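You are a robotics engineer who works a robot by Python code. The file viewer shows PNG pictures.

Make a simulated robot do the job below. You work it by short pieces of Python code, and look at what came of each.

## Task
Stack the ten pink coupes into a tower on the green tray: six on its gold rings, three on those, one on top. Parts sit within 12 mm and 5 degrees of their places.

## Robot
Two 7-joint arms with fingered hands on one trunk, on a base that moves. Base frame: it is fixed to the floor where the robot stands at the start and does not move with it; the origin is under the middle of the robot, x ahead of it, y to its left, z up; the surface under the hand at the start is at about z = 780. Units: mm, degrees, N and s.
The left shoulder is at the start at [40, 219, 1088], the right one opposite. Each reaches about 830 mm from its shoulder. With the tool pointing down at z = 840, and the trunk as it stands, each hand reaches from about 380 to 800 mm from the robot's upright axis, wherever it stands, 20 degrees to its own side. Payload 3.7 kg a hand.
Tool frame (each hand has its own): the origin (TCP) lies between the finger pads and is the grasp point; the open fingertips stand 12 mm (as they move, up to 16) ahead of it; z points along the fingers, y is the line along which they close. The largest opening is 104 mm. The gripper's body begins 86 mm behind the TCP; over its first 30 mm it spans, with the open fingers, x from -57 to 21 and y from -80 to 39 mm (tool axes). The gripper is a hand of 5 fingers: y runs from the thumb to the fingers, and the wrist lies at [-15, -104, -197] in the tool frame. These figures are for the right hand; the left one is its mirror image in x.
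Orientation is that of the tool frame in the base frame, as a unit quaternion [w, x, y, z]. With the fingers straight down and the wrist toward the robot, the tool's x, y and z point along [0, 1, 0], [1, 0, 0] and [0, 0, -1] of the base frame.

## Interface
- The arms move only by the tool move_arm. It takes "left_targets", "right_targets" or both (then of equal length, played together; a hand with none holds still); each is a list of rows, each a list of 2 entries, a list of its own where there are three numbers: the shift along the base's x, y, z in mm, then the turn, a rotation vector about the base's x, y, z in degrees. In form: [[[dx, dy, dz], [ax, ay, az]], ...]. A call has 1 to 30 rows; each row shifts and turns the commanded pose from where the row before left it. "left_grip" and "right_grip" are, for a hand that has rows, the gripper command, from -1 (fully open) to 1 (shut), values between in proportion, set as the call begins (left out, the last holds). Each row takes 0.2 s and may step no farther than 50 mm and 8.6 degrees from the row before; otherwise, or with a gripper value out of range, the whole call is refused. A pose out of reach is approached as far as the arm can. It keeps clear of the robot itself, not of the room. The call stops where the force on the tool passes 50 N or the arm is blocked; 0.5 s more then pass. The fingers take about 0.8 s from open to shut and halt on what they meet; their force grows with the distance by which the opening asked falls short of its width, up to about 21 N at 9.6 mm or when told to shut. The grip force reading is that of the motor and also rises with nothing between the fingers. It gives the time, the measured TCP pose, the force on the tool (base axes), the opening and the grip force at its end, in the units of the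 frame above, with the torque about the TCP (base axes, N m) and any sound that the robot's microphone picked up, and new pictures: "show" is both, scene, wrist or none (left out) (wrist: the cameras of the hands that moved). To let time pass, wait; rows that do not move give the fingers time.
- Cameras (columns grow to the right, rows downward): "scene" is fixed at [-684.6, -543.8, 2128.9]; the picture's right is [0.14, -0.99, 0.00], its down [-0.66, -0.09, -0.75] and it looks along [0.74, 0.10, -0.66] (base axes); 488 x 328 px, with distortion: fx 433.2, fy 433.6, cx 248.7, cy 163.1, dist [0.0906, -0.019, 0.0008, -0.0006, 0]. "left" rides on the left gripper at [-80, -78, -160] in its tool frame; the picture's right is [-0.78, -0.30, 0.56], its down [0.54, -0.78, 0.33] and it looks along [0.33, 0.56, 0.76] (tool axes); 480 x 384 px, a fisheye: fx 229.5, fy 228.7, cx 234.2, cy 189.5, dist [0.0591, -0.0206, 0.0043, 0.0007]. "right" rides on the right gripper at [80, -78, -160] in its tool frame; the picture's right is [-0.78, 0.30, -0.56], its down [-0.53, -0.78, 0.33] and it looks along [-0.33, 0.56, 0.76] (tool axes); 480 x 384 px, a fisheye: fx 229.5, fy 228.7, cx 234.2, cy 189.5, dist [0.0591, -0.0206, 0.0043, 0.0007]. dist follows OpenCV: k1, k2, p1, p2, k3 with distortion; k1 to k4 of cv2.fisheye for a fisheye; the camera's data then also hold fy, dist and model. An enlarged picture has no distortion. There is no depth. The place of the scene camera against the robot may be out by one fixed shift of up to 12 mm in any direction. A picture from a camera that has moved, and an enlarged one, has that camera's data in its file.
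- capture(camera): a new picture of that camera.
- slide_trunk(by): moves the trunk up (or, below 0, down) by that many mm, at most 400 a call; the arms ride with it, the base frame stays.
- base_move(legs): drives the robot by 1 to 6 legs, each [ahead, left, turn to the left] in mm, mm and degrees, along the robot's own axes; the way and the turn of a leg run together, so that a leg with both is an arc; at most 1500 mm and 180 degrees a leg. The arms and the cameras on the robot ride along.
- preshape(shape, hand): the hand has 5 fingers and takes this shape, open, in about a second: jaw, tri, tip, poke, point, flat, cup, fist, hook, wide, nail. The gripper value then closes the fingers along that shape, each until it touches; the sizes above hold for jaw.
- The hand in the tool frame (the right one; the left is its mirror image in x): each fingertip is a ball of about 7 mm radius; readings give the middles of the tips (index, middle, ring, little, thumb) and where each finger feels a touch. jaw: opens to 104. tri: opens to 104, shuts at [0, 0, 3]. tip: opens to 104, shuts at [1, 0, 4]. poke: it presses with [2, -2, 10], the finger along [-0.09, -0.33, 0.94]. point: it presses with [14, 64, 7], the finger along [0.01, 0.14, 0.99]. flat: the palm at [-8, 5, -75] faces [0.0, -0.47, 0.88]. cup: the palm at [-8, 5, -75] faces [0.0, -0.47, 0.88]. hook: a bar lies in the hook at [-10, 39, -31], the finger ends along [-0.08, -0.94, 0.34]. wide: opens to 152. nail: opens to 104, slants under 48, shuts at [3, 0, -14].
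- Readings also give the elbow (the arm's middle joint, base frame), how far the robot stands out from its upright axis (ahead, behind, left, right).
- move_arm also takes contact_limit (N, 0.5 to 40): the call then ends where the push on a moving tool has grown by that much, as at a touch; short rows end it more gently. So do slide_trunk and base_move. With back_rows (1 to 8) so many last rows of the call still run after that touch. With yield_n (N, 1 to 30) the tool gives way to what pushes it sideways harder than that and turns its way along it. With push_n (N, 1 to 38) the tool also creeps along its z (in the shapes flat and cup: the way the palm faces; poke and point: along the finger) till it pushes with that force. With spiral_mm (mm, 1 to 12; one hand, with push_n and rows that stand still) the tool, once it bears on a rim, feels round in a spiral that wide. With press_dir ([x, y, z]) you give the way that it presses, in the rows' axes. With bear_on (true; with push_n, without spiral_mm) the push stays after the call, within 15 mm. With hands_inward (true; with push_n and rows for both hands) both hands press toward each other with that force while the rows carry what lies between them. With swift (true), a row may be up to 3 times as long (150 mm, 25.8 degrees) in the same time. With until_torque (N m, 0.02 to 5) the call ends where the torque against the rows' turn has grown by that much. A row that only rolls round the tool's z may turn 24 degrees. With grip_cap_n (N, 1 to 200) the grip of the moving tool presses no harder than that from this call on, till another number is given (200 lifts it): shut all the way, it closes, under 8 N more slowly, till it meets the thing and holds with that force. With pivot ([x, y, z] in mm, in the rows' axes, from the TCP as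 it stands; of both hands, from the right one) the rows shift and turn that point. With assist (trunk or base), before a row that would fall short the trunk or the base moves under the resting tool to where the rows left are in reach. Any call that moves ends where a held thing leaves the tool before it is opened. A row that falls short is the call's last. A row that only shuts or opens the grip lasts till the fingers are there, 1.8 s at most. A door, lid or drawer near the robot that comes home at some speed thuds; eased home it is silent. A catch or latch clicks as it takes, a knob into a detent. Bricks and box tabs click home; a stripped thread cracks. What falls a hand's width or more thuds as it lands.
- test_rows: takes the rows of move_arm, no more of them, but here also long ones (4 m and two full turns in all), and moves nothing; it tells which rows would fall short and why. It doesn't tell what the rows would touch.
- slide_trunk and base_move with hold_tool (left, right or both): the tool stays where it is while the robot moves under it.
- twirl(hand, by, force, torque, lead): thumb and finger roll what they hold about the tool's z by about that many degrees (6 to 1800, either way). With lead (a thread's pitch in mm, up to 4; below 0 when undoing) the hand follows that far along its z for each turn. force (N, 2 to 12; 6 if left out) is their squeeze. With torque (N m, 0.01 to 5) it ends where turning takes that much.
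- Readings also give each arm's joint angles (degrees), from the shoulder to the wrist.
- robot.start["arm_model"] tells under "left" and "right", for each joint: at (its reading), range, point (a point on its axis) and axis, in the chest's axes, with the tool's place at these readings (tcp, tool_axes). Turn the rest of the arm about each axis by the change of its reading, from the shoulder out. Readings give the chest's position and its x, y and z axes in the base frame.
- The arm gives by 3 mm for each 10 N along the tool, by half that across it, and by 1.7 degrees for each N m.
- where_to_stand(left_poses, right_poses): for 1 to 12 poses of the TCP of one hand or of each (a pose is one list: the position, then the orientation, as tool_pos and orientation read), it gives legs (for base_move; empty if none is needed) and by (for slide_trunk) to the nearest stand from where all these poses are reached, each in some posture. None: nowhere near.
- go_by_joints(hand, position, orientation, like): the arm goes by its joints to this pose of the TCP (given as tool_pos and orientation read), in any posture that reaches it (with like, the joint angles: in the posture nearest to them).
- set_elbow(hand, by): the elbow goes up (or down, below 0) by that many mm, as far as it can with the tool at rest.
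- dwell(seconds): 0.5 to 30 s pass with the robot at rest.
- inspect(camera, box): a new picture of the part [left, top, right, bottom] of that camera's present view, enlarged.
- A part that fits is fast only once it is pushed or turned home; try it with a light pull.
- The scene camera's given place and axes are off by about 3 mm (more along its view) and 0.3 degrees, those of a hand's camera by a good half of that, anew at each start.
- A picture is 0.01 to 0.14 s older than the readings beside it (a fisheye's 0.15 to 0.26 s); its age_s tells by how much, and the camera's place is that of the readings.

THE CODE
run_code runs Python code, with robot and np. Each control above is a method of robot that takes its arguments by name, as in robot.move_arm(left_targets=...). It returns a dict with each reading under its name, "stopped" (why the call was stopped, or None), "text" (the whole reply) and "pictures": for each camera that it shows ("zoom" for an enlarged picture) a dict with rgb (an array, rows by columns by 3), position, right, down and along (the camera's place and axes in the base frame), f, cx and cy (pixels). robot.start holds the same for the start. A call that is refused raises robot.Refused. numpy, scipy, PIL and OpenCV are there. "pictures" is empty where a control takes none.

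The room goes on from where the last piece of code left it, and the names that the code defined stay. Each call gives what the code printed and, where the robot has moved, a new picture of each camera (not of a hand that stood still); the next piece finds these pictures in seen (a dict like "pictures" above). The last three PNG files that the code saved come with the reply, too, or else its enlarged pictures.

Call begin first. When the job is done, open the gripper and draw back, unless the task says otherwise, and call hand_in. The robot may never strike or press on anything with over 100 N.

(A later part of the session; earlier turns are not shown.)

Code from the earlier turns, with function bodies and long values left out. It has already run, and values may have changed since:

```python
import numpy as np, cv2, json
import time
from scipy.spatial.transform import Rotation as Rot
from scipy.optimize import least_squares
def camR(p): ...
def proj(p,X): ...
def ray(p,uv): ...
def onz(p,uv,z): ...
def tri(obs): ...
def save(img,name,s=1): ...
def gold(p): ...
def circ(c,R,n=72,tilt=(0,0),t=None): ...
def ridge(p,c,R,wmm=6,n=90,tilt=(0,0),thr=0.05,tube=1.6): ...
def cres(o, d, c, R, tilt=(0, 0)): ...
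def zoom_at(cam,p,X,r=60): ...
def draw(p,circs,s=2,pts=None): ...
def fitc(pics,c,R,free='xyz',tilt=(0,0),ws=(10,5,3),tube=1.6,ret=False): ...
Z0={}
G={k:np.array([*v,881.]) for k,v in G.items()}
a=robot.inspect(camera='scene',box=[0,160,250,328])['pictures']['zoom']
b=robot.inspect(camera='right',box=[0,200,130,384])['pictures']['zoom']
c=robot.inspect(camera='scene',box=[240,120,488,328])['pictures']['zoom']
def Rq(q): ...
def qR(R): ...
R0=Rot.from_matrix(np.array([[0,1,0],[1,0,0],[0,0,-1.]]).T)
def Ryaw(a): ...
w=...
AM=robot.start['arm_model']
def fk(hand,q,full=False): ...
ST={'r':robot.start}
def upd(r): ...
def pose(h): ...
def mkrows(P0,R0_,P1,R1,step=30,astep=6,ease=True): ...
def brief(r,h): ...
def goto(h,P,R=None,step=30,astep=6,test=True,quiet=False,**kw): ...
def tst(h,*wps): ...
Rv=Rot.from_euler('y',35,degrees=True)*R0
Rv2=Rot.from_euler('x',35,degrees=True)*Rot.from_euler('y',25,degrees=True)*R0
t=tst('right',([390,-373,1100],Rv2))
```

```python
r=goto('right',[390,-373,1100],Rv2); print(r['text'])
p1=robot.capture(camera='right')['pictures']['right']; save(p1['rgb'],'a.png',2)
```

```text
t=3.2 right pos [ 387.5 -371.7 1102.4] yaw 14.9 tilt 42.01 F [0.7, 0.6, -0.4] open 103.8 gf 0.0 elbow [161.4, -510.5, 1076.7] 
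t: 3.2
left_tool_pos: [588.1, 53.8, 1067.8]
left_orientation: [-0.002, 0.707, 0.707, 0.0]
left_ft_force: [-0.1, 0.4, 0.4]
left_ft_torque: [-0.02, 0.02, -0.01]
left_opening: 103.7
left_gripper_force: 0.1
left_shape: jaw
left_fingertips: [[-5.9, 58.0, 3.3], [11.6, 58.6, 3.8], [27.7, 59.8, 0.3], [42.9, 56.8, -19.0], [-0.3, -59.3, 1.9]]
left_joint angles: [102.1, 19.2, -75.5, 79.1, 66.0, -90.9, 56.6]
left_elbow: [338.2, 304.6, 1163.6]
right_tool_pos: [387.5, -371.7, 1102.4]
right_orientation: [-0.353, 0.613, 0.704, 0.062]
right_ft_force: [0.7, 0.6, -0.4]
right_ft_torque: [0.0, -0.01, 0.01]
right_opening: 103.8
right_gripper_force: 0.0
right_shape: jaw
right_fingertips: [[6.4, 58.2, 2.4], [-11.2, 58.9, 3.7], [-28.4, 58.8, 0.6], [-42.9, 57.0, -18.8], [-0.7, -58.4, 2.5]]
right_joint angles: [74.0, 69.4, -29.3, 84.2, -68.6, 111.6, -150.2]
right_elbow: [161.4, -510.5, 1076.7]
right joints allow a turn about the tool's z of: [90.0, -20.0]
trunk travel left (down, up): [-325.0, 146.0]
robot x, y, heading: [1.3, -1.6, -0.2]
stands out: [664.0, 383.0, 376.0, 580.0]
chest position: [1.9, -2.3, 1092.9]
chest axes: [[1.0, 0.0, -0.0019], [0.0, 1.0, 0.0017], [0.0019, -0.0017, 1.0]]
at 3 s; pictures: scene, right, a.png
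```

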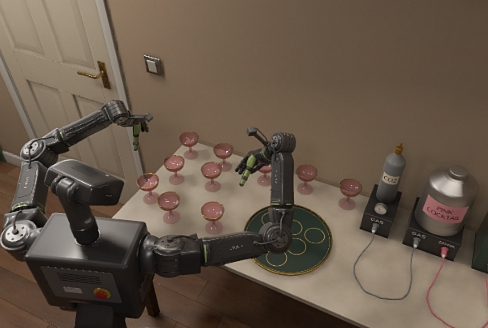

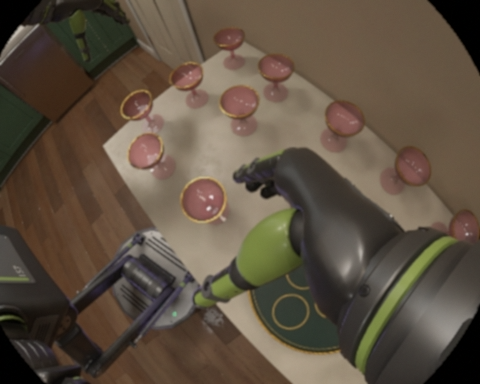

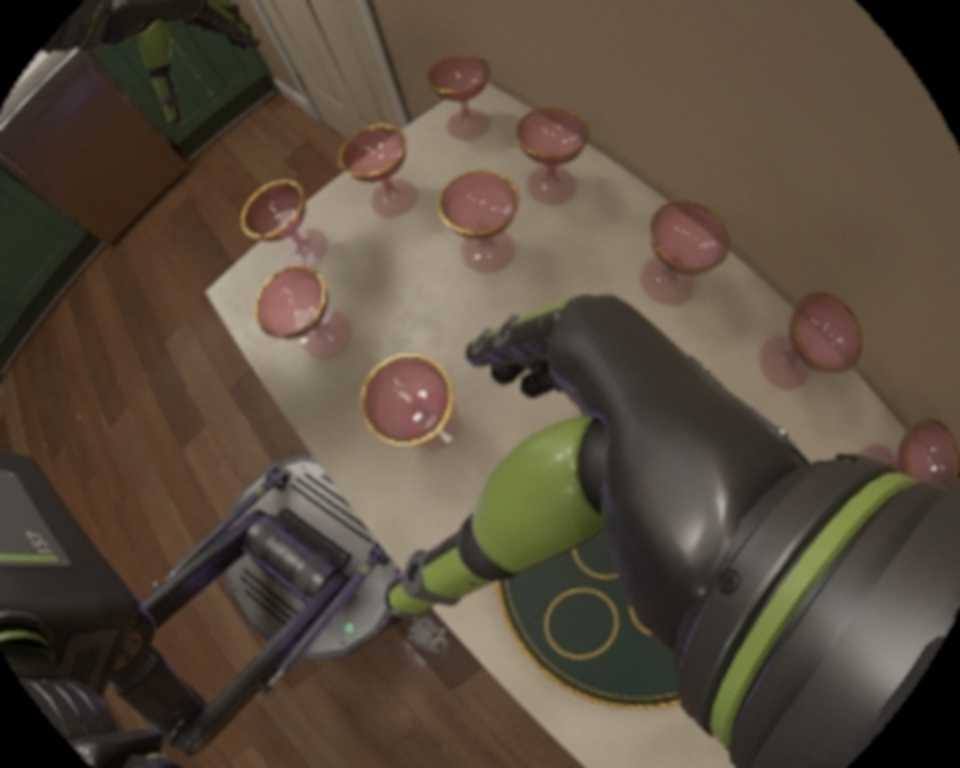

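```python
for z in (1130,1170): print('chest top',onz(a,np.array([(212,213),(565,255),(487,425),(105,385)])/2,z)[:,:2].round().tolist())
print('chest low front right',tri([(a,np.array((597,460))/2),(p1,np.array((155,625))/2)]))
TH=-18.
Rt=Rot.from_euler('z',TH,degrees=True)
def T2B(u,v,z=0): return Rt.apply([u,v,z])
def B2T(p): return Rt.inv().apply([p[0],p[1],p[2] if len(p)>2 else 0])
def Rphi(phi): return Ryaw(phi+TH)
def ik(hand,P,T,q0,marg=4,iters=60):
    lim=np.array(AM[hand]['range']); lo=lim[:,0]+marg; hi=lim[:,1]-marg; lo[3]=18
    q=np.clip(np.array(q0,float),lo,hi)
    for it in range(iters):
        p,t,pts,axs=fk(hand,q,True)
        e=np.r_[P-p,200*cv2.Rodrigues(T@t.T)[0].ravel()]
        if np.linalg.norm(e)<0.5: return q,pts
        J=np.vstack([np.cross(axs,p-pts).T,200*axs.T])
        act=np.ones(7,bool)
        for _ in range(3):
            Ja=J*act; dq=np.degrees(Ja.T@np.linalg.solve(Ja@Ja.T+100*np.eye(6),e))
            bad=((q<=lo+1e-6)&(dq<0))|((q>=hi-1e-6)&(dq>0))
            if not bad.any(): break
            act&=~bad
        q=np.clip(q+dq*min(1,20/max(np.abs(dq).max(),1e-9)),lo,hi)
    return None
seeds={'left':[[102,19,-75,78,66,-91,56],[70,50,-50,80,60,-90,40],[80,10,-40,50,40,-90,40]],'right':[[60,81,-21,120,-96,96,-146],[74,69,-29,84,-68,111,-150],[80,20,-50,50,-120,80,-130]]}
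def feas(hand,stand,Pt,phi,zc=1087,head=0):
    Rh=Rot.from_euler('z',-head,degrees=True)
    P=Rh.apply(np.array(Pt,float)-[stand[0],stand[1],zc]); T=Ryaw(phi-head).as_matrix()
    for s in seeds[hand]:
        o=ik(hand,P,T,s)
        if o is not None and o[1][3][2]+zc>960: return o
    return None
RING={'R1':(487,-479),'R2':(397,-499),'R3':(304,-517),'R4':(368,-586),'R5':(427,-656),'R6':(457,-568)}
RT={k:B2T(v)[:2] for k,v in RING.items()}
tg={k:B2T([*v[:2],878]) for k,v in G.items()}
tg.update({k:np.r_[v,885] for k,v in RT.items()})
tg['S1']=np.r_[(RT['R1']+RT['R2']+RT['R6'])/3,990];tg['S2']=np.r_[(RT['R5']+RT['R4']+RT['R6'])/3,990];tg['S3']=np.r_[(RT['R3']+RT['R2']+RT['R4'])/3,990]
tg['T']=np.r_[(RT['R2']+RT['R4']+RT['R6'])/3,1095]
phis=list(range(-120,121,15))
def table(stand,zc,head=0,keys=None):
    print('stand',stand,zc,head); print('                  ',' '.join('%4d'%p for p in phis))
    for k,P in tg.items():
        if keys and k not in keys: continue
        s=''
        for ph in phis:
            s+='   '+('L' if feas('left',stand,P,ph,zc,head) else '.')+('R' if feas('right',stand,P,ph,zc,head) else '.')
        print('%-3s %5d %5d   '%(k,P[0],P[1]),s)
t0=time.time(); table((160,-150),1110); print(time.time()-t0)
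```

```text
chest top [[115.0, 158.0], [112.0, -127.0], [-43.0, -121.0], [-48.0, 158.0]]
chest top [[83.0, 130.0], [80.0, -143.0], [-68.0, -138.0], [-74.0, 130.0]]
chest low front right [  71.3 -140.6  914.2]
stand (160, -150) 1110 0
                   -120 -105  -90  -75  -60  -45  -30  -15    0   15   30   45   60   75   90  105  120
A     504   209       L.   L.   L.   L.   L.   L.   L.   L.   L.   ..   ..   ..   L.   L.   L.   L.   ..
B     450    70       L.   L.   L.   L.   ..   ..   ..   ..   ..   ..   .R   .R   .R   .R   .R   ..   ..
C     478  -112       LR   LR   LR   LR   LR   .R   .R   .R   .R   LR   LR   LR   .R   .R   ..   .R   ..
D     649   176       L.   L.   L.   L.   L.   L.   L.   L.   L.   L.   L.   L.   L.   L.   L.   L.   L.
E     681     8       L.   L.   L.   L.   L.   L.   L.   LR   LR   LR   LR   LR   L.   L.   L.   L.   L.
F     823   208       ..   ..   ..   ..   ..   L.   L.   L.   L.   L.   L.   L.   L.   L.   ..   ..   ..
G     818    25       ..   ..   ..   ..   L.   L.   L.   L.   L.   L.   L.   L.   L.   L.   ..   ..   ..
H     814  -184       ..   ..   ..   ..   L.   LR   LR   LR   LR   LR   LR   ..   ..   ..   ..   ..   ..
I     844  -363       ..   ..   ..   ..   .R   .R   .R   .R   .R   .R   ..   ..   ..   ..   ..   ..   ..
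J     838  -555       ..   ..   ..   .R   .R   .R   .R   .R   ..   ..   ..   ..   ..   ..   ..   ..   ..
R1    611  -305       LR   LR   LR   LR   LR   LR   LR   LR   LR   LR   LR   .R   ..   ..   ..   ..   ..
R2    531  -351       LR   LR   LR   LR   LR   LR   L.   L.   L.   ..   .R   .R   ..   ..   ..   ..   ..
R3    448  -397       LR   LR   LR   L.   L.   L.   ..   ..   ..   ..   ..   ..   ..   ..   ..   ..   ..
R4    531  -443       .R   .R   LR   LR   .R   .R   ..   ..   .R   .R   .R   .R   .R   ..   ..   ..   ..
R5    608  -491       .R   .R   .R   .R   .R   .R   .R   .R   .R   .R   ..   ..   ..   ..   ..   ..   ..
R6    610  -398       .R   .R   LR   LR   LR   LR   LR   .R   .R   .R   .R   ..   ..   ..   ..   ..   ..
S1    584  -351       LR   LR   LR   LR   LR   LR   LR   LR   LR   .R   .R   ..   ..   ..   ..   ..   ..
S2    583  -444       .R   .R   .R   .R   .R   .R   .R   .R   .R   .R   ..   ..   ..   ..   ..   ..   ..
S3    503  -397       LR   LR   LR   LR   LR   L.   L.   ..   ..   ..   .R   ..   ..   ..   ..   ..   ..
T     557  -398       .R   LR   LR   LR   LR   LR   LR   .R   .R   .R   .R   ..   ..   ..   ..   ..   ..
47.90905141830444
at 3 s; pictures: none, as the robot has not moved
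```

```python
ks=['A','B','C','R1','R2','R3','R4','R5','R6','S1','S2','S3','T']
table((160,-150),1220,keys=ks)
table((160,-190),1160,keys=ks+['F','J'])
```

```text
stand (160, -150) 1220 0
                   -120 -105  -90  -75  -60  -45  -30  -15    0   15   30   45   60   75   90  105  120
A     504   209       L.   L.   L.   L.   L.   L.   L.   L.   L.   L.   L.   L.   L.   L.   L.   L.   ..
B     450    70       L.   L.   L.   L.   L.   L.   ..   ..   ..   .R   .R   .R   LR   .R   .R   ..   ..
C     478  -112       LR   LR   LR   LR   LR   LR   LR   LR   LR   LR   LR   LR   .R   .R   .R   ..   ..
R1    611  -305       LR   LR   LR   LR   LR   LR   LR   LR   LR   LR   .R   .R   ..   ..   ..   ..   ..
R2    531  -351       LR   LR   LR   LR   LR   LR   LR   LR   LR   .R   .R   .R   ..   ..   ..   ..   ..
R3    448  -397       LR   LR   LR   LR   L.   L.   L.   ..   ..   ..   ..   .R   .R   ..   ..   ..   ..
R4    531  -443       .R   .R   .R   LR   .R   .R   .R   .R   .R   .R   .R   ..   ..   ..   ..   ..   ..
R5    608  -491       .R   .R   .R   .R   .R   .R   .R   .R   .R   .R   ..   ..   ..   ..   ..   ..   ..
R6    610  -398       .R   .R   LR   LR   LR   LR   LR   .R   .R   .R   .R   ..   ..   ..   ..   ..   ..
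S1    584  -351       LR   LR   LR   LR   LR   LR   LR   LR   LR   .R   .R   .R   ..   ..   ..   ..   ..
S2    583  -444       .R   .R   .R   .R   .R   .R   .R   .R   .R   .R   .R   ..   ..   ..   ..   ..   ..
S3    503  -397       LR   LR   LR   LR   LR   L.   L.   ..   ..   ..   ..   .R   ..   ..   ..   ..   ..
T     557  -398       .R   LR   LR   LR   LR   LR   LR   .R   .R   .R   .R   ..   ..   ..   ..   ..   ..
stand (160, -190) 1160 0
                   -120 -105  -90  -75  -60  -45  -30  -15    0   15   30   45   60   75   90  105  120
A     504   209       L.   L.   L.   L.   L.   L.   L.   L.   L.   L.   L.   L.   L.   L.   L.   L.   ..
B     450    70       L.   L.   L.   L.   L.   ..   ..   ..   ..   ..   ..   .R   .R   .R   .R   ..   ..
C     478  -112       LR   LR   LR   LR   LR   .R   .R   .R   .R   LR   LR   LR   .R   .R   .R   .R   ..
F     823   208       ..   ..   ..   ..   ..   ..   L.   L.   L.   L.   L.   L.   L.   L.   ..   ..   ..
J     838  -555       ..   ..   ..   .R   .R   .R   .R   .R   .R   ..   ..   ..   ..   ..   ..   ..   ..
R1    611  -305       LR   LR   LR   LR   LR   LR   LR   LR   LR   LR   LR   LR   ..   ..   ..   ..   ..
R2    531  -351       LR   LR   LR   LR   LR   LR   LR   LR   L.   LR   .R   .R   ..   ..   ..   ..   ..
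R3    448  -397       LR   LR   LR   LR   L.   L.   L.   L.   ..   ..   ..   ..   ..   ..   ..   ..   ..
R4    531  -443       LR   LR   LR   LR   LR   LR   LR   ..   .R   .R   .R   ..   ..   ..   ..   ..   ..
R5    608  -491       .R   .R   .R   .R   .R   .R   .R   .R   .R   .R   .R   ..   ..   ..   ..   ..   ..
R6    610  -398       LR   LR   LR   LR   LR   LR   LR   LR   LR   .R   .R   .R   ..   ..   ..   ..   ..
S1    584  -351       LR   LR   LR   LR   LR   LR   LR   LR   LR   LR   .R   .R   ..   ..   ..   ..   ..
S2    583  -444       .R   LR   LR   LR   LR   LR   LR   .R   .R   .R   .R   ..   ..   ..   ..   ..   ..
S3    503  -397       LR   LR   LR   LR   LR   L.   L.   L.   ..   ..   ..   .R   ..   ..   ..   ..   ..
T     557  -398       LR   LR   LR   LR   LR   LR   LR   LR   LR   .R   .R   .R   ..   ..   ..   ..   ..
at 3 s; pictures: none, as the robot has not moved
```

```python
r=goto('right',[420,-330,1080],Ryaw(-10))
r=goto('left',[520,120,1080],Ryaw(-20))
r=upd(robot.slide_trunk(by=70)); print(r['text'])
r=upd(robot.base_move(legs=[[0,0,-17.8],[0,-190,0],[120,0,0]])); print(r['text'])
print(B2T(r['robot x, y, heading'][:2]))
```

```text
t=5.7 right pos [ 421.1 -330.  1078.9] yaw -10.1 tilt 0.32 F [0.1, 0.4, 0.6] open 103.8 gf 0.0 elbow [172.1, -505.1, 1098.5] 
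t=7.8 left pos [ 517.1  120.  1081.9] yaw -20.0 tilt 0.16 F [-0.3, -0.1, 0.3] open 103.7 gf 0.1 elbow [295.9, 399.1, 1143.6] 
t: 9.2
left_tool_pos: [517.7, 121.1, 1151.5]
left_orientation: [0.0, 0.819, 0.574, 0.001]
left_ft_force: [0.3, -0.1, -0.3]
left_ft_torque: [0.02, 0.01, 0.01]
left_opening: 103.7
left_gripper_force: 0.1
left_shape: jaw
left_fingertips: [[-5.9, 58.0, 3.3], [11.6, 58.6, 3.8], [27.7, 59.8, 0.3], [42.9, 56.8, -19.0], [-0.3, -59.3, 1.9]]
left_joint angles: [100.1, 38.1, -67.7, 98.6, 77.9, -88.6, 39.5]
left_elbow: [297.0, 399.5, 1216.1]
right_tool_pos: [421.2, -329.6, 1148.9]
right_orientation: [0.001, 0.766, 0.643, -0.002]
right_ft_force: [-1.0, 0.1, 1.0]
right_ft_torque: [0.0, -0.02, 0.0]
right_opening: 103.8
right_gripper_force: 0.0
right_shape: jaw
right_fingertips: [[6.4, 58.2, 2.4], [-11.2, 58.9, 3.7], [-28.4, 58.8, 0.6], [-42.9, 57.0, -18.8], [-0.7, -58.4, 2.5]]
right_joint angles: [83.6, 66.9, -41.3, 118.3, -104.9, 108.5, -130.1]
right_elbow: [175.8, -501.8, 1159.9]
trunk travel left (down, up): [-397.0, 74.0]
robot x, y, heading: [1.3, -1.6, -0.2]
stands out: [596.0, 344.0, 474.0, 583.0]
chest position: [2.2, -1.8, 1162.0]
chest axes: [[1.0, 0.0, -0.0021], [0.0, 1.0, 0.0008], [0.0021, -0.0008, 1.0]]
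t: 13.4
left_tool_pos: [587.6, -256.9, 1152.5]
left_orientation: [0.001, 0.898, 0.439, 0.001]
left_ft_force: [0.4, 0.3, 0.0]
left_ft_torque: [-0.05, -0.03, 0.0]
left_opening: 103.7
left_gripper_force: 0.1
left_shape: jaw
left_fingertips: [[-5.9, 58.0, 3.3], [11.6, 58.6, 3.8], [27.7, 59.8, 0.3], [42.9, 56.8, -19.0], [-0.3, -59.3, 1.9]]
left_joint angles: [100.1, 38.0, -67.6, 98.6, 77.9, -88.7, 39.5]
left_elbow: [461.6, 76.3, 1216.3]
right_tool_pos: [357.0, -655.8, 1149.9]
right_orientation: [0.0, 0.857, 0.515, -0.001]
right_ft_force: [0.0, -0.8, 0.7]
right_ft_torque: [0.01, -0.01, 0.04]
right_opening: 103.8
right_gripper_force: 0.0
right_shape: jaw
right_fingertips: [[6.4, 58.2, 2.4], [-11.2, 58.9, 3.7], [-28.4, 58.8, 0.6], [-42.9, 57.0, -18.8], [-0.7, -58.4, 2.5]]
right_joint angles: [83.7, 66.9, -41.2, 118.4, -104.8, 108.5, -130.0]
right_elbow: [74.1, -749.0, 1162.1]
trunk travel left (down, up): [-399.0, 73.0]
robot x, y, heading: [57.4, -214.0, -17.9]
stands out: [596.0, 344.0, 474.0, 583.0]
chest position: [59.7, -214.5, 1160.5]
chest axes: [[0.9517, -0.3071, -0.0024], [0.3071, 0.9517, 0.0008], [0.0021, -0.0015, 1.0]]
[ 120.7 -185.8    0. ]
at 13 s; pictures: scene, right, left
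```

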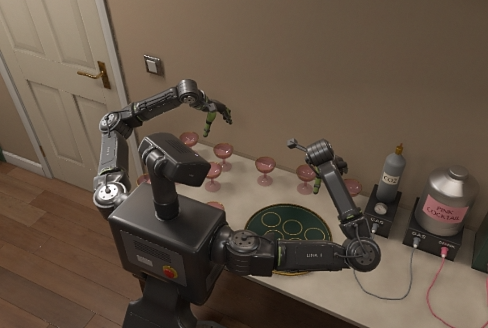

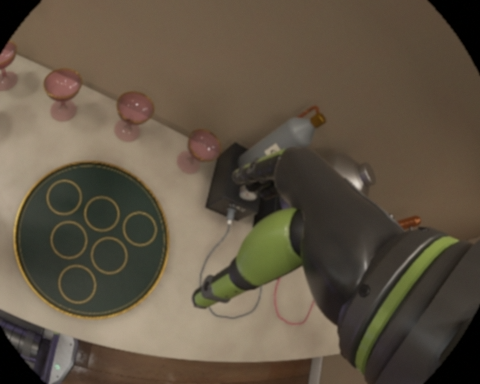

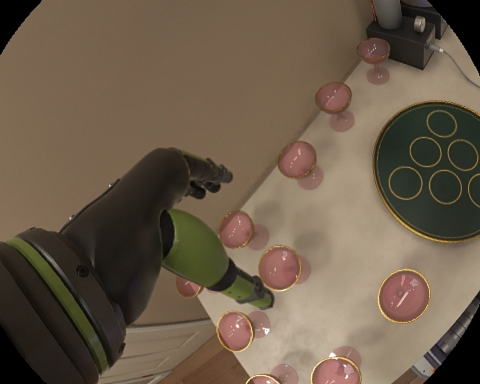

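```python
RG={k:np.array([*v,785.]) for k,v in RING.items()}
OBS=[]  # (name, cam, pic, uv, toolR, viewid)
def addobs(name,cam,p,c,R,toolR,vid,tube=1.6,free='xy',ws=(12,6,3),show=True):
    if p is None: return None
    o=fitc([p],c,R,free,ws=ws,tube=tube)
    if o is None: return None
    o=fitc([p],o[0][:3],R,'xyz',ws=(3,2.5),tube=tube,ret=True)
    if o is None or o[1]['n'][0]<45 or o[1]['mad']>0.25: return None
    pp,u,d=o[1]['obs'][0]
    e=cres(p['position'],d,o[0][:3],R); m=np.abs(e)<0.6
    OBS.append(dict(name=name,cam=cam,o=np.array(p['position']),d=d[m],C=camR(p),vid=vid))
    if show: print(name,cam,o[0][:3],o[1]['n'],o[1]['mad'],'d',o[0][:3]-c)
    return o[0]
for k in 'ABCDEFGHIJ':
    for cam in ['scene','left','right']:
        addobs(k,cam,Z0[k][cam],G[k]+(np.array([-3,8,-3]) if cam=='scene' else 0),44,None,0,show=False)
print(len(OBS))
pr=robot.capture(camera='right')['pictures']['right']; pl=robot.capture(camera='left')['pictures']['left']
z=zoom_at('right',pr,[398,-562,785],150)
for k in RG:
    o=fitc([z],RG[k],37,'xyR',ws=(10,5,3),tube=1.2); print(k,o)
save(z['rgb'],'a.png',2)
def survey(cams,vid,names=None,rings=True,show=True):
    for cam in cams:
        p=robot.capture(camera=cam)['pictures'][cam]; H,W=p['rgb'].shape[:2]
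        items=[(k,G[k],44,1.6) for k in (names if names is not None else G)]+([(k,RG[k],RR,1.2) for k in RG] if rings else [])
        for k,c,R,tube in items:
            c=c+(np.array([-3,8,-3]) if cam=='scene' else 0)
            v=c-p['position']; v/=np.linalg.norm(v)
            uv=proj(p,c)[0]
            if v@p['along']<0.55 or not(15<uv[0]<W-15 and 15<uv[1]<H-15): continue
            if len(ridge(p,c,R,8,tube=tube,thr=0.02))<15: continue
            addobs(k,cam,zoom_at(cam,p,c,R+18),c,R,None,vid,tube,show=show)
```

```text
25
R1 (array([ 487.2, -478.2,  785. ,   37.7,    0. ,    0. ]), {'n': [90], 'mad': 0.05})
R2 (array([ 396.2, -497.4,  785. ,   37.7,    0. ,    0. ]), {'n': [90], 'mad': 0.05})
R3 (array([ 305.3, -516.6,  785. ,   37.7,    0. ,    0. ]), {'n': [90], 'mad': 0.04})
R4 (array([ 367.4, -585.7,  785. ,   37.7,    0. ,    0. ]), {'n': [90], 'mad': 0.05})
R5 (array([ 429.7, -654.9,  785. ,   37.7,    0. ,    0. ]), {'n': [40], 'mad': 0.07})
R6 (array([ 458.4, -566.5,  785. ,   37.7,    0. ,    0. ]), {'n': [86], 'mad': 0.06})
at 13 s; pictures: a.png
```

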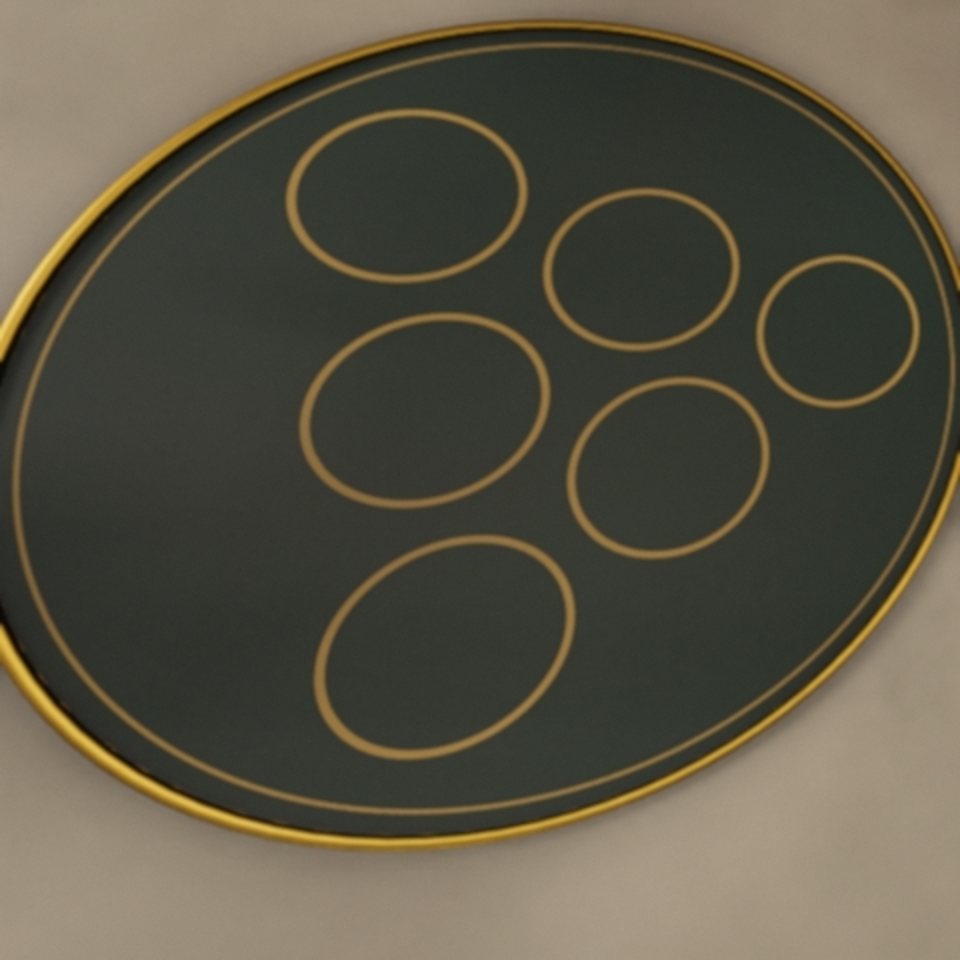

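```python
RR=37.7
RG={'R1':[487.2,-478.2],'R2':[396.2,-497.4],'R3':[305.3,-516.6],'R4':[367.4,-585.7],'R5':[429.7,-654.9],'R6':[458.4,-566.5]}
RG={k:np.array([*v,785.]) for k,v in RG.items()}
survey(['left','right','scene'],1)
r=upd(robot.base_move(legs=[[45,0,0]])); print(r['stopped'],r['robot x, y, heading'],B2T(r['robot x, y, heading'][:2]))
print(B2T(pose('left')[0]),B2T(pose('right')[0]))
```

```text
C left [ 419.  -257.2  882.5] [78] 0.05 d [-1.5 -1.8  1.5]
E left [ 649.6 -204.8  884.1] [90] 0.14 d [-1.4 -1.8  3.1]
F left [847.6 -57.8 884.6] [45] 0.07 d [-0.4 -1.8  3.6]
G left [ 785.6 -231.2  885.3] [90] 0.07 d [-0.4 -2.2  4.3]
H left [ 716.6 -429.3  885.5] [90] 0.08 d [-1.4 -2.3  4.5]
I left [ 688.6 -608.2  886.6] [90] 0.11 d [-2.4 -1.2  5.6]
J left [ 623.5 -786.7  887.3] [90] 0.15 d [-2.5  0.3  6.3]
R1 left [ 487.9 -480.   788.1] [90] 0.03 d [ 0.7 -1.8  3.1]
R2 left [ 396.9 -499.5  787.1] [90] 0.03 d [ 0.7 -2.1  2.1]
R6 left [ 459.1 -568.7  787.4] [90] 0.04 d [ 0.7 -2.2  2.4]
H right [ 716.7 -426.8  881.5] [90] 0.08 d [-1.3  0.2  0.5]
I right [ 688.5 -606.7  882.8] [90] 0.08 d [-2.5  0.3  1.8]
J right [ 623.1 -785.8  884. ] [90] 0.08 d [-2.9  1.2  3. ]
R1 right [ 487.  -478.3  785.2] [90] 0.02 d [-0.2 -0.1  0.2]
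R2 right [ 396.1 -497.6  784.8] [90] 0.02 d [-0.1 -0.2 -0.2]
R3 right [ 305.3 -516.7  784.6] [90] 0.01 d [-0.  -0.1 -0.4]
R4 right [ 367.3 -585.8  784.7] [90] 0.02 d [-0.1 -0.1 -0.3]
R5 right [ 429.3 -655.   785.7] [90] 0.02 d [-0.4 -0.1  0.7]
R6 right [ 458.2 -566.7  785.4] [90] 0.02 d [-0.2 -0.2  0.4]
F scene [846.6 -47.8 877.9] [81] 0.08 d [ 1.6  0.2 -0.1]
I scene [ 691.3 -599.1  877.1] [69] 0.06 d [ 3.3 -0.1 -0.9]
None [101.1, -226.9, -18.1] [ 166.3 -184.6    0. ]
[ 684.9  -61.6 1151.3] [ 589.8 -512.7 1148.6]
at 15 s; pictures: scene, right, left, 103_zoom.png, 105_zoom.png, 106_zoom.png
```

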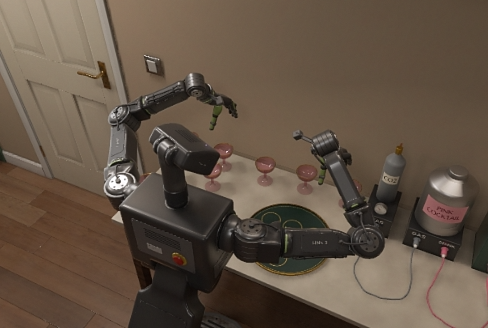

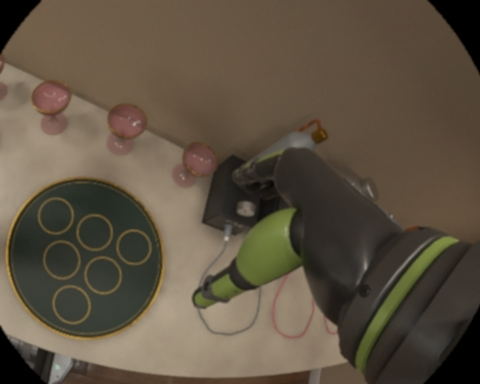

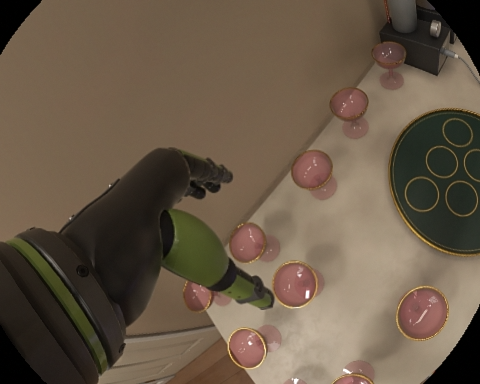

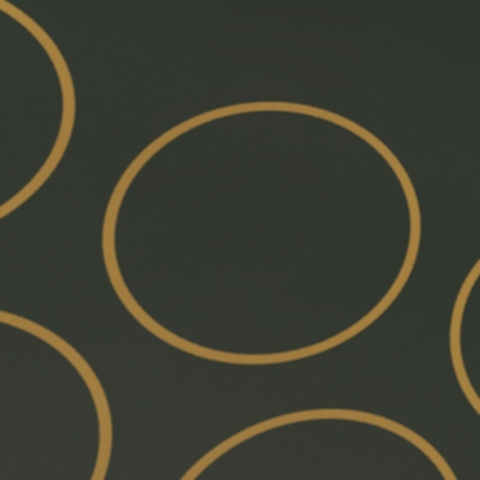

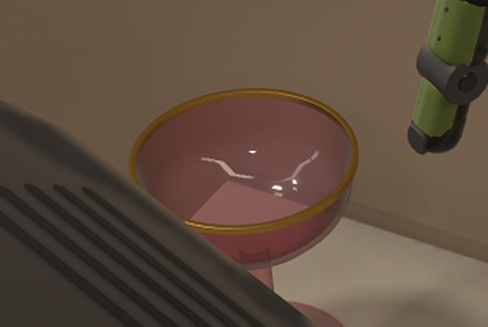

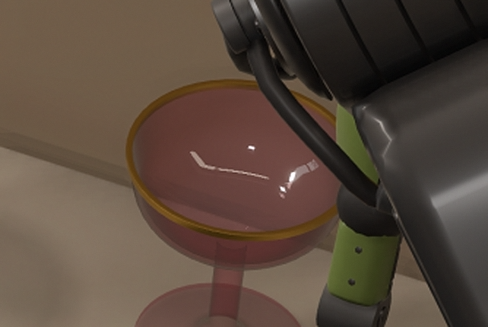

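```python
def gT(h,u,v,z,phi,**kw):
    P=T2B(u,v,z); R=Rphi(phi)
    t=tst(h,(P,R))
    if 'every row is in reach' not in t['text']:
        print('NOT IN REACH',h,u,v,z,phi,t['text']); return None
    return goto(h,P,R,**kw)
vid=2
survey(['left','right'],vid,show=False)
for u,v,z,ph in [(640,100,1000,25),(560,130,990,-50),(600,-100,1010,-90),(600,-150,980,-20)]:
    vid+=1
    if gT('left',u,v,z,ph) is None: continue
    print(ST['r']['left_joint angles'])
    n=len(OBS); survey(['left'],vid,show=False); print([o['name'] for o in OBS[n:]])
gT('left',560,130,1100,-30)
for u,v,z,ph in [(620,-430,980,15),(600,-450,990,-45),(560,-330,1010,-95),(620,-250,980,0)]:
    vid+=1
    if gT('right',u,v,z,ph) is None: continue
    print(ST['r']['right_joint angles'])
    n=len(OBS); survey(['right'],vid,show=False); print([o['name'] for o in OBS[n:]])
```

```text
t=17.3 left pos [ 638.3 -100.8 1001.8] yaw 6.9 tilt 0.26 F [-0.4, -0.3, 0.7] open 103.7 gf 0.1 elbow [443.8, 176.6, 1153.2] 
[84.6, 62.5, -76.1, 121.7, 55.6, -93.4, 79.7]
['A', 'D', 'E', 'F', 'G']
t=21.0 left pos [573.8 -50.9 989.8] yaw -67.7 tilt 0.26 F [0.0, 0.5, -0.2] open 103.7 gf 0.1 elbow [342.0, 256.7, 1160.1] 
[76.8, 86.4, -71.2, 117.6, 104.5, -60.5, -21.5]
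['A', 'B', 'C', 'E', 'H', 'I']
t=24.1 left pos [ 537.4 -280.9 1008.8] yaw -108.2 tilt 0.36 F [0.2, -0.7, -0.5] open 103.7 gf 0.1 elbow [502.2, 88.9, 1142.4] 
[85.2, 43.4, -74.6, 103.1, 108.7, -70.7, -32.3]
['C', 'E', 'J']
t=27.3 left pos [ 525.9 -326.9  980.5] yaw -38.0 tilt 0.16 F [0.1, -0.2, -0.4] open 103.7 gf 0.0 elbow [519.1, 35.5, 1158.6] 
[89.0, 33.4, -85.4, 122.5, 56.5, -80.7, 70.6]
['C', 'D', 'E', 'H', 'I', 'R5']
t=31.0 left pos [ 572.5  -49.7 1100.8] yaw -47.8 tilt 0.51 F [-0.1, -0.5, -0.5] open 103.7 gf 0.0 elbow [351.0, 251.4, 1175.5] 
t=33.9 right pos [ 457.7 -600.3  981.6] yaw -2.9 tilt 0.11 F [1.0, -0.2, 0.4] open 103.8 gf 0.0 elbow [108.9, -756.7, 1111.2] 
[60.9, 66.5, -53.0, 123.8, -116.7, 74.8, -141.6]
['H', 'I', 'R1', 'R2', 'R3', 'R4', 'R5', 'R6']
t=36.8 right pos [ 430.7 -613.8  990.6] yaw -63.0 tilt 0.26 F [-0.1, 0.1, 0.5] open 103.8 gf 0.1 elbow [178.8, -744.3, 1129.7] 
[78.3, 55.3, -71.3, 126.9, -126.3, 114.2, -75.8]
['I', 'J', 'R1', 'R2', 'R3', 'R4', 'R5', 'R6']
t=40.2 right pos [ 431.6 -487.7 1009.8] yaw -113.1 tilt 0.46 F [0.3, -0.3, -0.8] open 103.8 gf 0.0 elbow [302.9, -624.6, 1287.4] 
[115.9, 20.9, -111.5, 107.9, -73.4, 109.5, -5.6]
['J', 'R1', 'R2', 'R3', 'R4', 'R5', 'R6']
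t=44.3 right pos [ 510.  -430.7  978.6] yaw -17.7 tilt 0.47 F [-0.3, 0.6, 0.4] open 103.8 gf 0.0 elbow [278.3, -654.9, 1283.4] 
[116.7, 28.2, -116.3, 120.8, -115.0, 69.0, -80.8]
['E', 'G', 'H', 'R1', 'R2', 'R4', 'R5']
at 44 s; pictures: scene, right, left, 205_zoom.png, 206_zoom.png, 207_zoom.png
```

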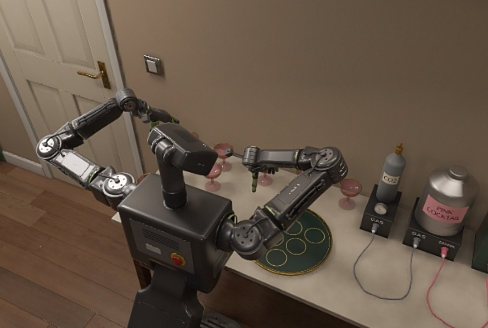

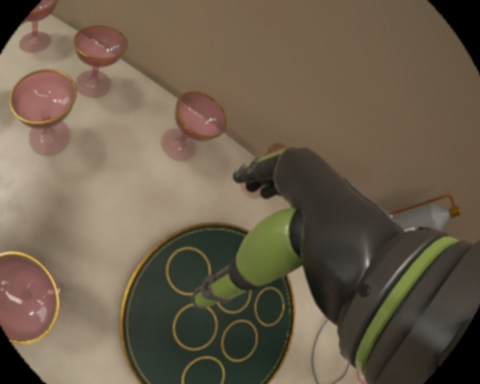

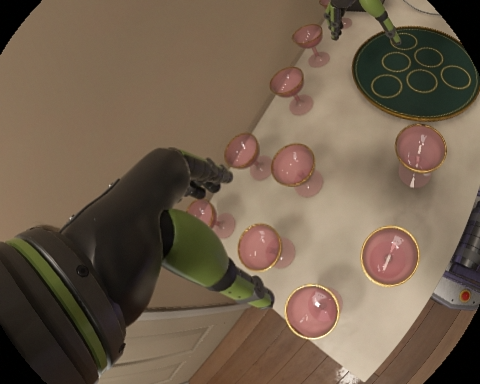

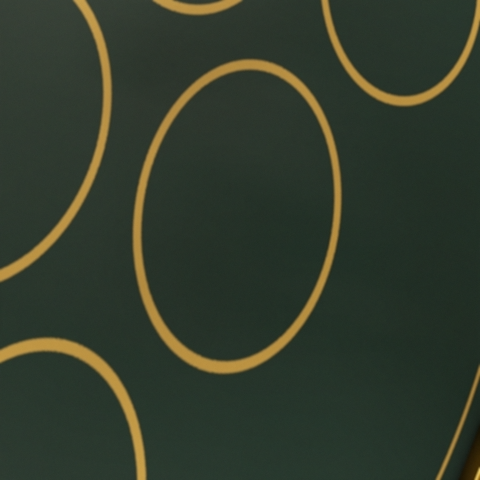

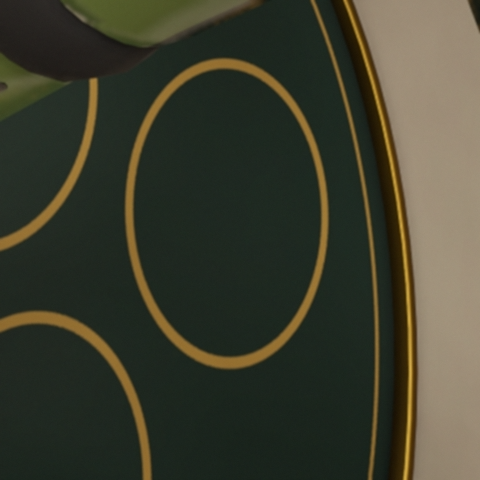

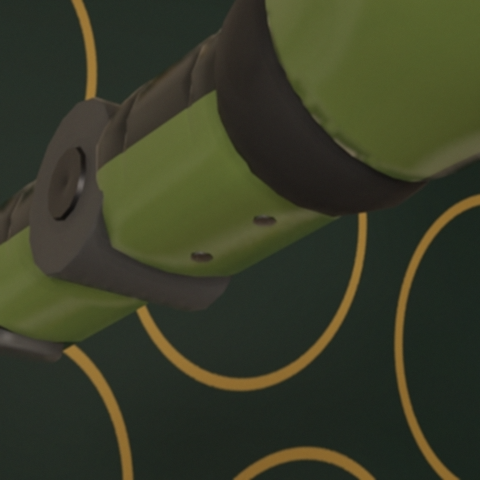

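```python
def BA(OBS):
    names=sorted(set(o['name'] for o in OBS)); cams=['left','right','scene']
    views=sorted(set((o['cam'],o['vid']) for o in OBS if o['cam']!='scene'))
    x0=np.r_[np.zeros(18),881,44,785,37.7,np.concatenate([(G[n] if n in G else RG[n])[:2] for n in names]),np.zeros(6*len(views))]
    nb=22+2*len(names)
    def f(x,detail=False):
        res=[];det=[]
        for o in OBS:
            ci=cams.index(o['cam']); c=x[6*ci:6*ci+6].copy()
            if o['cam']!='scene':
                vi=views.index((o['cam'],o['vid'])); c=c+x[nb+6*vi:nb+6*vi+6]
            C=o['C']; org=o['o']+c[:3]@C
            Rm=cv2.Rodrigues(np.radians(c[3:])@C)[0]
            d=o['d'][::5]@Rm.T
            i=names.index(o['name']); xy=x[22+2*i:24+2*i]
            z,R=(x[18],x[19]) if o['name'] in G else (x[20],x[21])
            e=cres(org,d,[*xy,z],R); res.append(e/0.3); det.append((o['name'],o['cam'],o['vid'],round(float(np.sqrt((e**2).mean())),2)))
        res.append(x[:18]/np.array([2,2,2,.2,.2,.2]*2+[9,9,9,.4,.4,.4]))
        res.append(x[nb:]/np.tile([.3,.3,.3,.08,.08,.08],len(views)))
        return det if detail else np.concatenate(res)
    s=least_squares(f,x0,loss='soft_l1',max_nfev=15)
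    return s,names,views,f(s.x,True),nb
t0=time.time(); s,names,views,det,nb=BA(OBS); print(time.time()-t0)
x=s.x
with np.printoptions(precision=2):
    print(x[:18].reshape(3,6)); print(x[18:22])
    cov=np.linalg.inv(s.jac.T@s.jac); print('sd',np.sqrt(np.diag(cov))[:26])
    for i,n in enumerate(names): print(n,x[22+2*i:24+2*i],B2T(x[22+2*i:24+2*i])[:2])
    for v,y in zip(views,x[nb:].reshape(-1,6)): print(v,y)
print(sorted(det,key=lambda d:-d[3])[:10],np.median([d[3] for d in det]))
```

```text
38.55516982078552
[[ 0.01  0.93  0.87 -0.23  0.07  0.16]
 [ 0.28 -0.32 -0.48 -0.04 -0.18 -0.01]
 [ 0.09  0.08 -0.21  0.07  0.25  0.06]]
[881.43  44.04 784.85  37.71]
sd [0.86 0.58 1.15 0.05 0.05 0.07 0.86 0.58 1.15 0.06 0.06 0.08 2.07 1.62 1.63 0.04 0.07 0.03 1.51 0.04 1.54 0.04 0.4  0.4  0.33 0.32]
A [543.72  42.56] [503.96 208.5 ]
B [449.51 -72.22] [449.82  70.22]
C [ 419.96 -255.55] [ 478.37 -113.26]
D [672.02 -32.8 ] [649.26 176.47]
E [ 650.35 -202.92] [681.23   7.99]
F [848.17 -56.14] [824.01 208.7 ]
G [ 786.65 -229.08] [818.93  25.22]
H [ 717.62 -427.35] [ 814.55 -184.67]
I [ 690.11 -607.19] [ 843.97 -364.22]
J [ 625.09 -786.84] [ 837.64 -555.16]
R1 [ 487.67 -478.3 ] [ 611.6 -304.2]
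R2 [ 396.53 -497.54] [ 530.87 -350.65]
R3 [ 305.6  -516.71] [ 450.31 -396.98]
R4 [ 367.71 -585.86] [ 530.75 -443.55]
R5 [ 429.98 -654.94] [ 611.32 -490.01]
R6 [ 458.76 -566.71] [ 611.43 -397.21]
('left', 0) [-0.01  0.06  0.2  -0.07  0.1   0.08]
('left', 1) [ 0.04 -0.1   0.53  0.02 -0.03 -0.09]
('left', 2) [-0.16  0.15  0.22  0.03 -0.09 -0.08]
('left', 3) [ 0.01 -0.09  0.18  0.3   0.05  0.28]
('left', 4) [ 0.13  0.54 -0.3  -0.24 -0.    0.21]
('left', 5) [ 0.2   0.1  -0.35 -0.02  0.1  -0.14]
('left', 6) [-0.21  0.24  0.34 -0.12 -0.08 -0.05]
('right', 0) [ 0.08 -0.12  0.25 -0.06  0.07  0.14]
('right', 1) [-0.06 -0.06  0.24  0.02  0.18  0.06]
('right', 2) [ 0.25 -0.04 -0.36  0.01  0.12  0.18]
('right', 7) [-0.09 -0.04  0.14  0.02 -0.08  0.11]
('right', 8) [ 0.13  0.04 -0.52  0.28 -0.53 -0.86]
('right', 9) [ 0.04  0.1  -0.23 -0.15 -0.07 -0.18]
('right', 10) [-0.09 -0.17  0.02 -0.12  0.04  0.27]
[('J', 'right', 8, 1.27), ('I', 'left', 4, 1.11), ('C', 'scene', 0, 1.06), ('F', 'left', 1, 1.06), ('C', 'left', 6, 0.93), ('C', 'left', 1, 0.89), ('I', 'right', 8, 0.86), ('A', 'left', 4, 0.83), ('B', 'left', 4, 0.81), ('D', 'left', 2, 0.77)] 0.22999999999999998
at 44 s; pictures: none, as the robot has not moved
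```

```python
CORR={c:x[6*i:6*i+6].copy() for i,c in enumerate(['left','right','scene'])}
for i,n in enumerate(names):
    if n in G: G[n]=np.r_[x[22+2*i:24+2*i],881.4]
    else: RG[n]=np.r_[x[22+2*i:24+2*i],784.85]
def fix(p,cam):
    if p is None or p.get('_fixed'): return p
    p=dict(p); C=camR(p); c=CORR[cam]; Rm=cv2.Rodrigues(np.radians(c[3:])@C)[0]
    p['position']=np.array(p['position'])+c[:3]@C
    for k,v in zip(['right','down','along'],C): p[k]=Rm@v
    p['_fixed']=True; return p
def cap(cam): return fix(robot.capture(camera=cam)['pictures'][cam],cam)
def zoom(cam,X,r=60,p=None):
    if p is None: p=cap(cam)
    return fix(zoom_at(cam,p,X,r),cam)
gT('right',620,-380,1080,0)
for h in ('right','left'):
    r=upd(robot.preshape(shape='tri',hand=h)); print(r[h+'_fingertips'],r[h+'_opening'])
Rl=Rt*Rot.from_euler('x',-35,degrees=True)*Ryaw(-90)
print(Rl.as_matrix())
t=tst('left',(T2B(620,-60,1080),Rl)); print(t['text'])
```

```text
t=46.7 right pos [ 473.5 -550.7 1079.6] yaw -18.4 tilt 0.11 F [-0.5, -0.3, 0.2] open 103.8 gf 0.0 elbow [147.6, -726.2, 1291.2] 
[[8.6, 57.9, 3.5], [-9.2, 59.3, 4.4], [-25.3, -7.2, -53.3], [-35.3, -8.4, -57.5], [-0.7, -58.4, 2.5]] 102.1
[[-8.7, 57.5, 3.3], [9.2, 59.5, 4.1], [24.9, -7.3, -52.7], [36.2, -9.0, -56.8], [-0.3, -59.3, 1.9]] 102.2
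[[ 1.  -0.3 -0.2]
 [-0.3 -0.8 -0.5]
 [-0.   0.6 -0.8]]
every row is in reach
left fingertips at the last pose, as now bent (base frame): [[547.0, -293.0, 1112.0], [564.0, -300.0, 1112.0], [606.0, -222.0, 1121.0], [618.0, -222.0, 1123.0], [586.0, -204.0, 1046.0]]
at 49 s; pictures: scene, right
```

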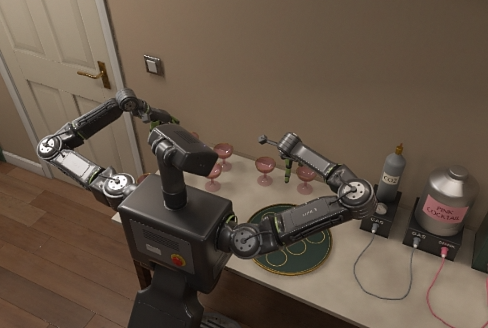

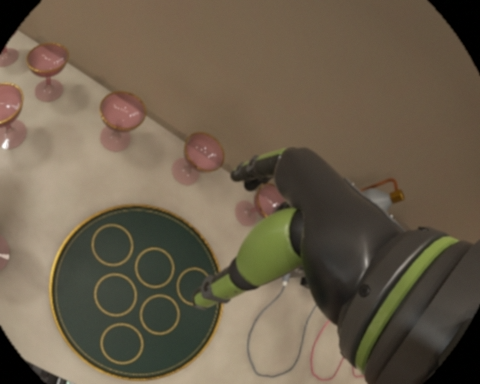

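```python
r=goto('left',T2B(640,-40,1060),Rl)
upd(robot.dwell(seconds=0.5))
P,R=pose('right')
def overlay_tool(z,h,s=2):
    P,R=pose(h); im=cv2.resize(z['rgb'],None,fx=s,fy=s,interpolation=cv2.INTER_CUBIC)
    def ln(a,b,c):
        u=(proj(z,P+R.apply([a,b]))+0.5)*s; cv2.line(im,tuple(u[0].astype(int).tolist()),tuple(u[1].astype(int).tolist()),c,1)
    for zz in range(-60,21,10): ln([0,-70,zz],[0,70,zz],(0,255,255) if zz==0 else (0,110,160))
    for yy in (-45.5,0,45.5): ln([0,yy,-60],[0,yy,20],(255,255,0))
    for u in (proj(z,P+R.apply(ST['r'][h+'_fingertips']))+0.5)*s: cv2.circle(im,tuple(u.astype(int).tolist()),3,(255,0,0),-1)
    return im
z=zoom('left',P+R.apply([0,0,-40]),100)
print(R.inv().apply(z['position']-P))
save(overlay_tool(z,'right'),'a.png')
r=upd(robot.move_arm(right_targets=[[[0,0,0],[0,0,0]]]*3,right_grip=-0.72)); print(r['right_opening'],r['right_fingertips'])
upd(robot.dwell(seconds=0.5))
z=zoom('left',P+R.apply([0,0,-40]),100)
save(overlay_tool(z,'right'),'b.png')
```

```text
t=51.7 left pos [ 596.3 -236.4 1060.3] yaw -108.0 tilt 35.25 F [0.0, -0.1, 0.6] open 102.2 gf 0.1 elbow [461.6, 148.9, 1117.3] 
[492.4 -62.  -65. ]
89.5 [[8.6, 51.1, 3.8], [-9.5, 51.0, 4.1], [-25.5, -6.5, -55.3], [-36.8, -7.3, -61.0], [0.2, -52.2, 2.8]]
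at 54 s; pictures: scene, right, left, a.png, b.png
```

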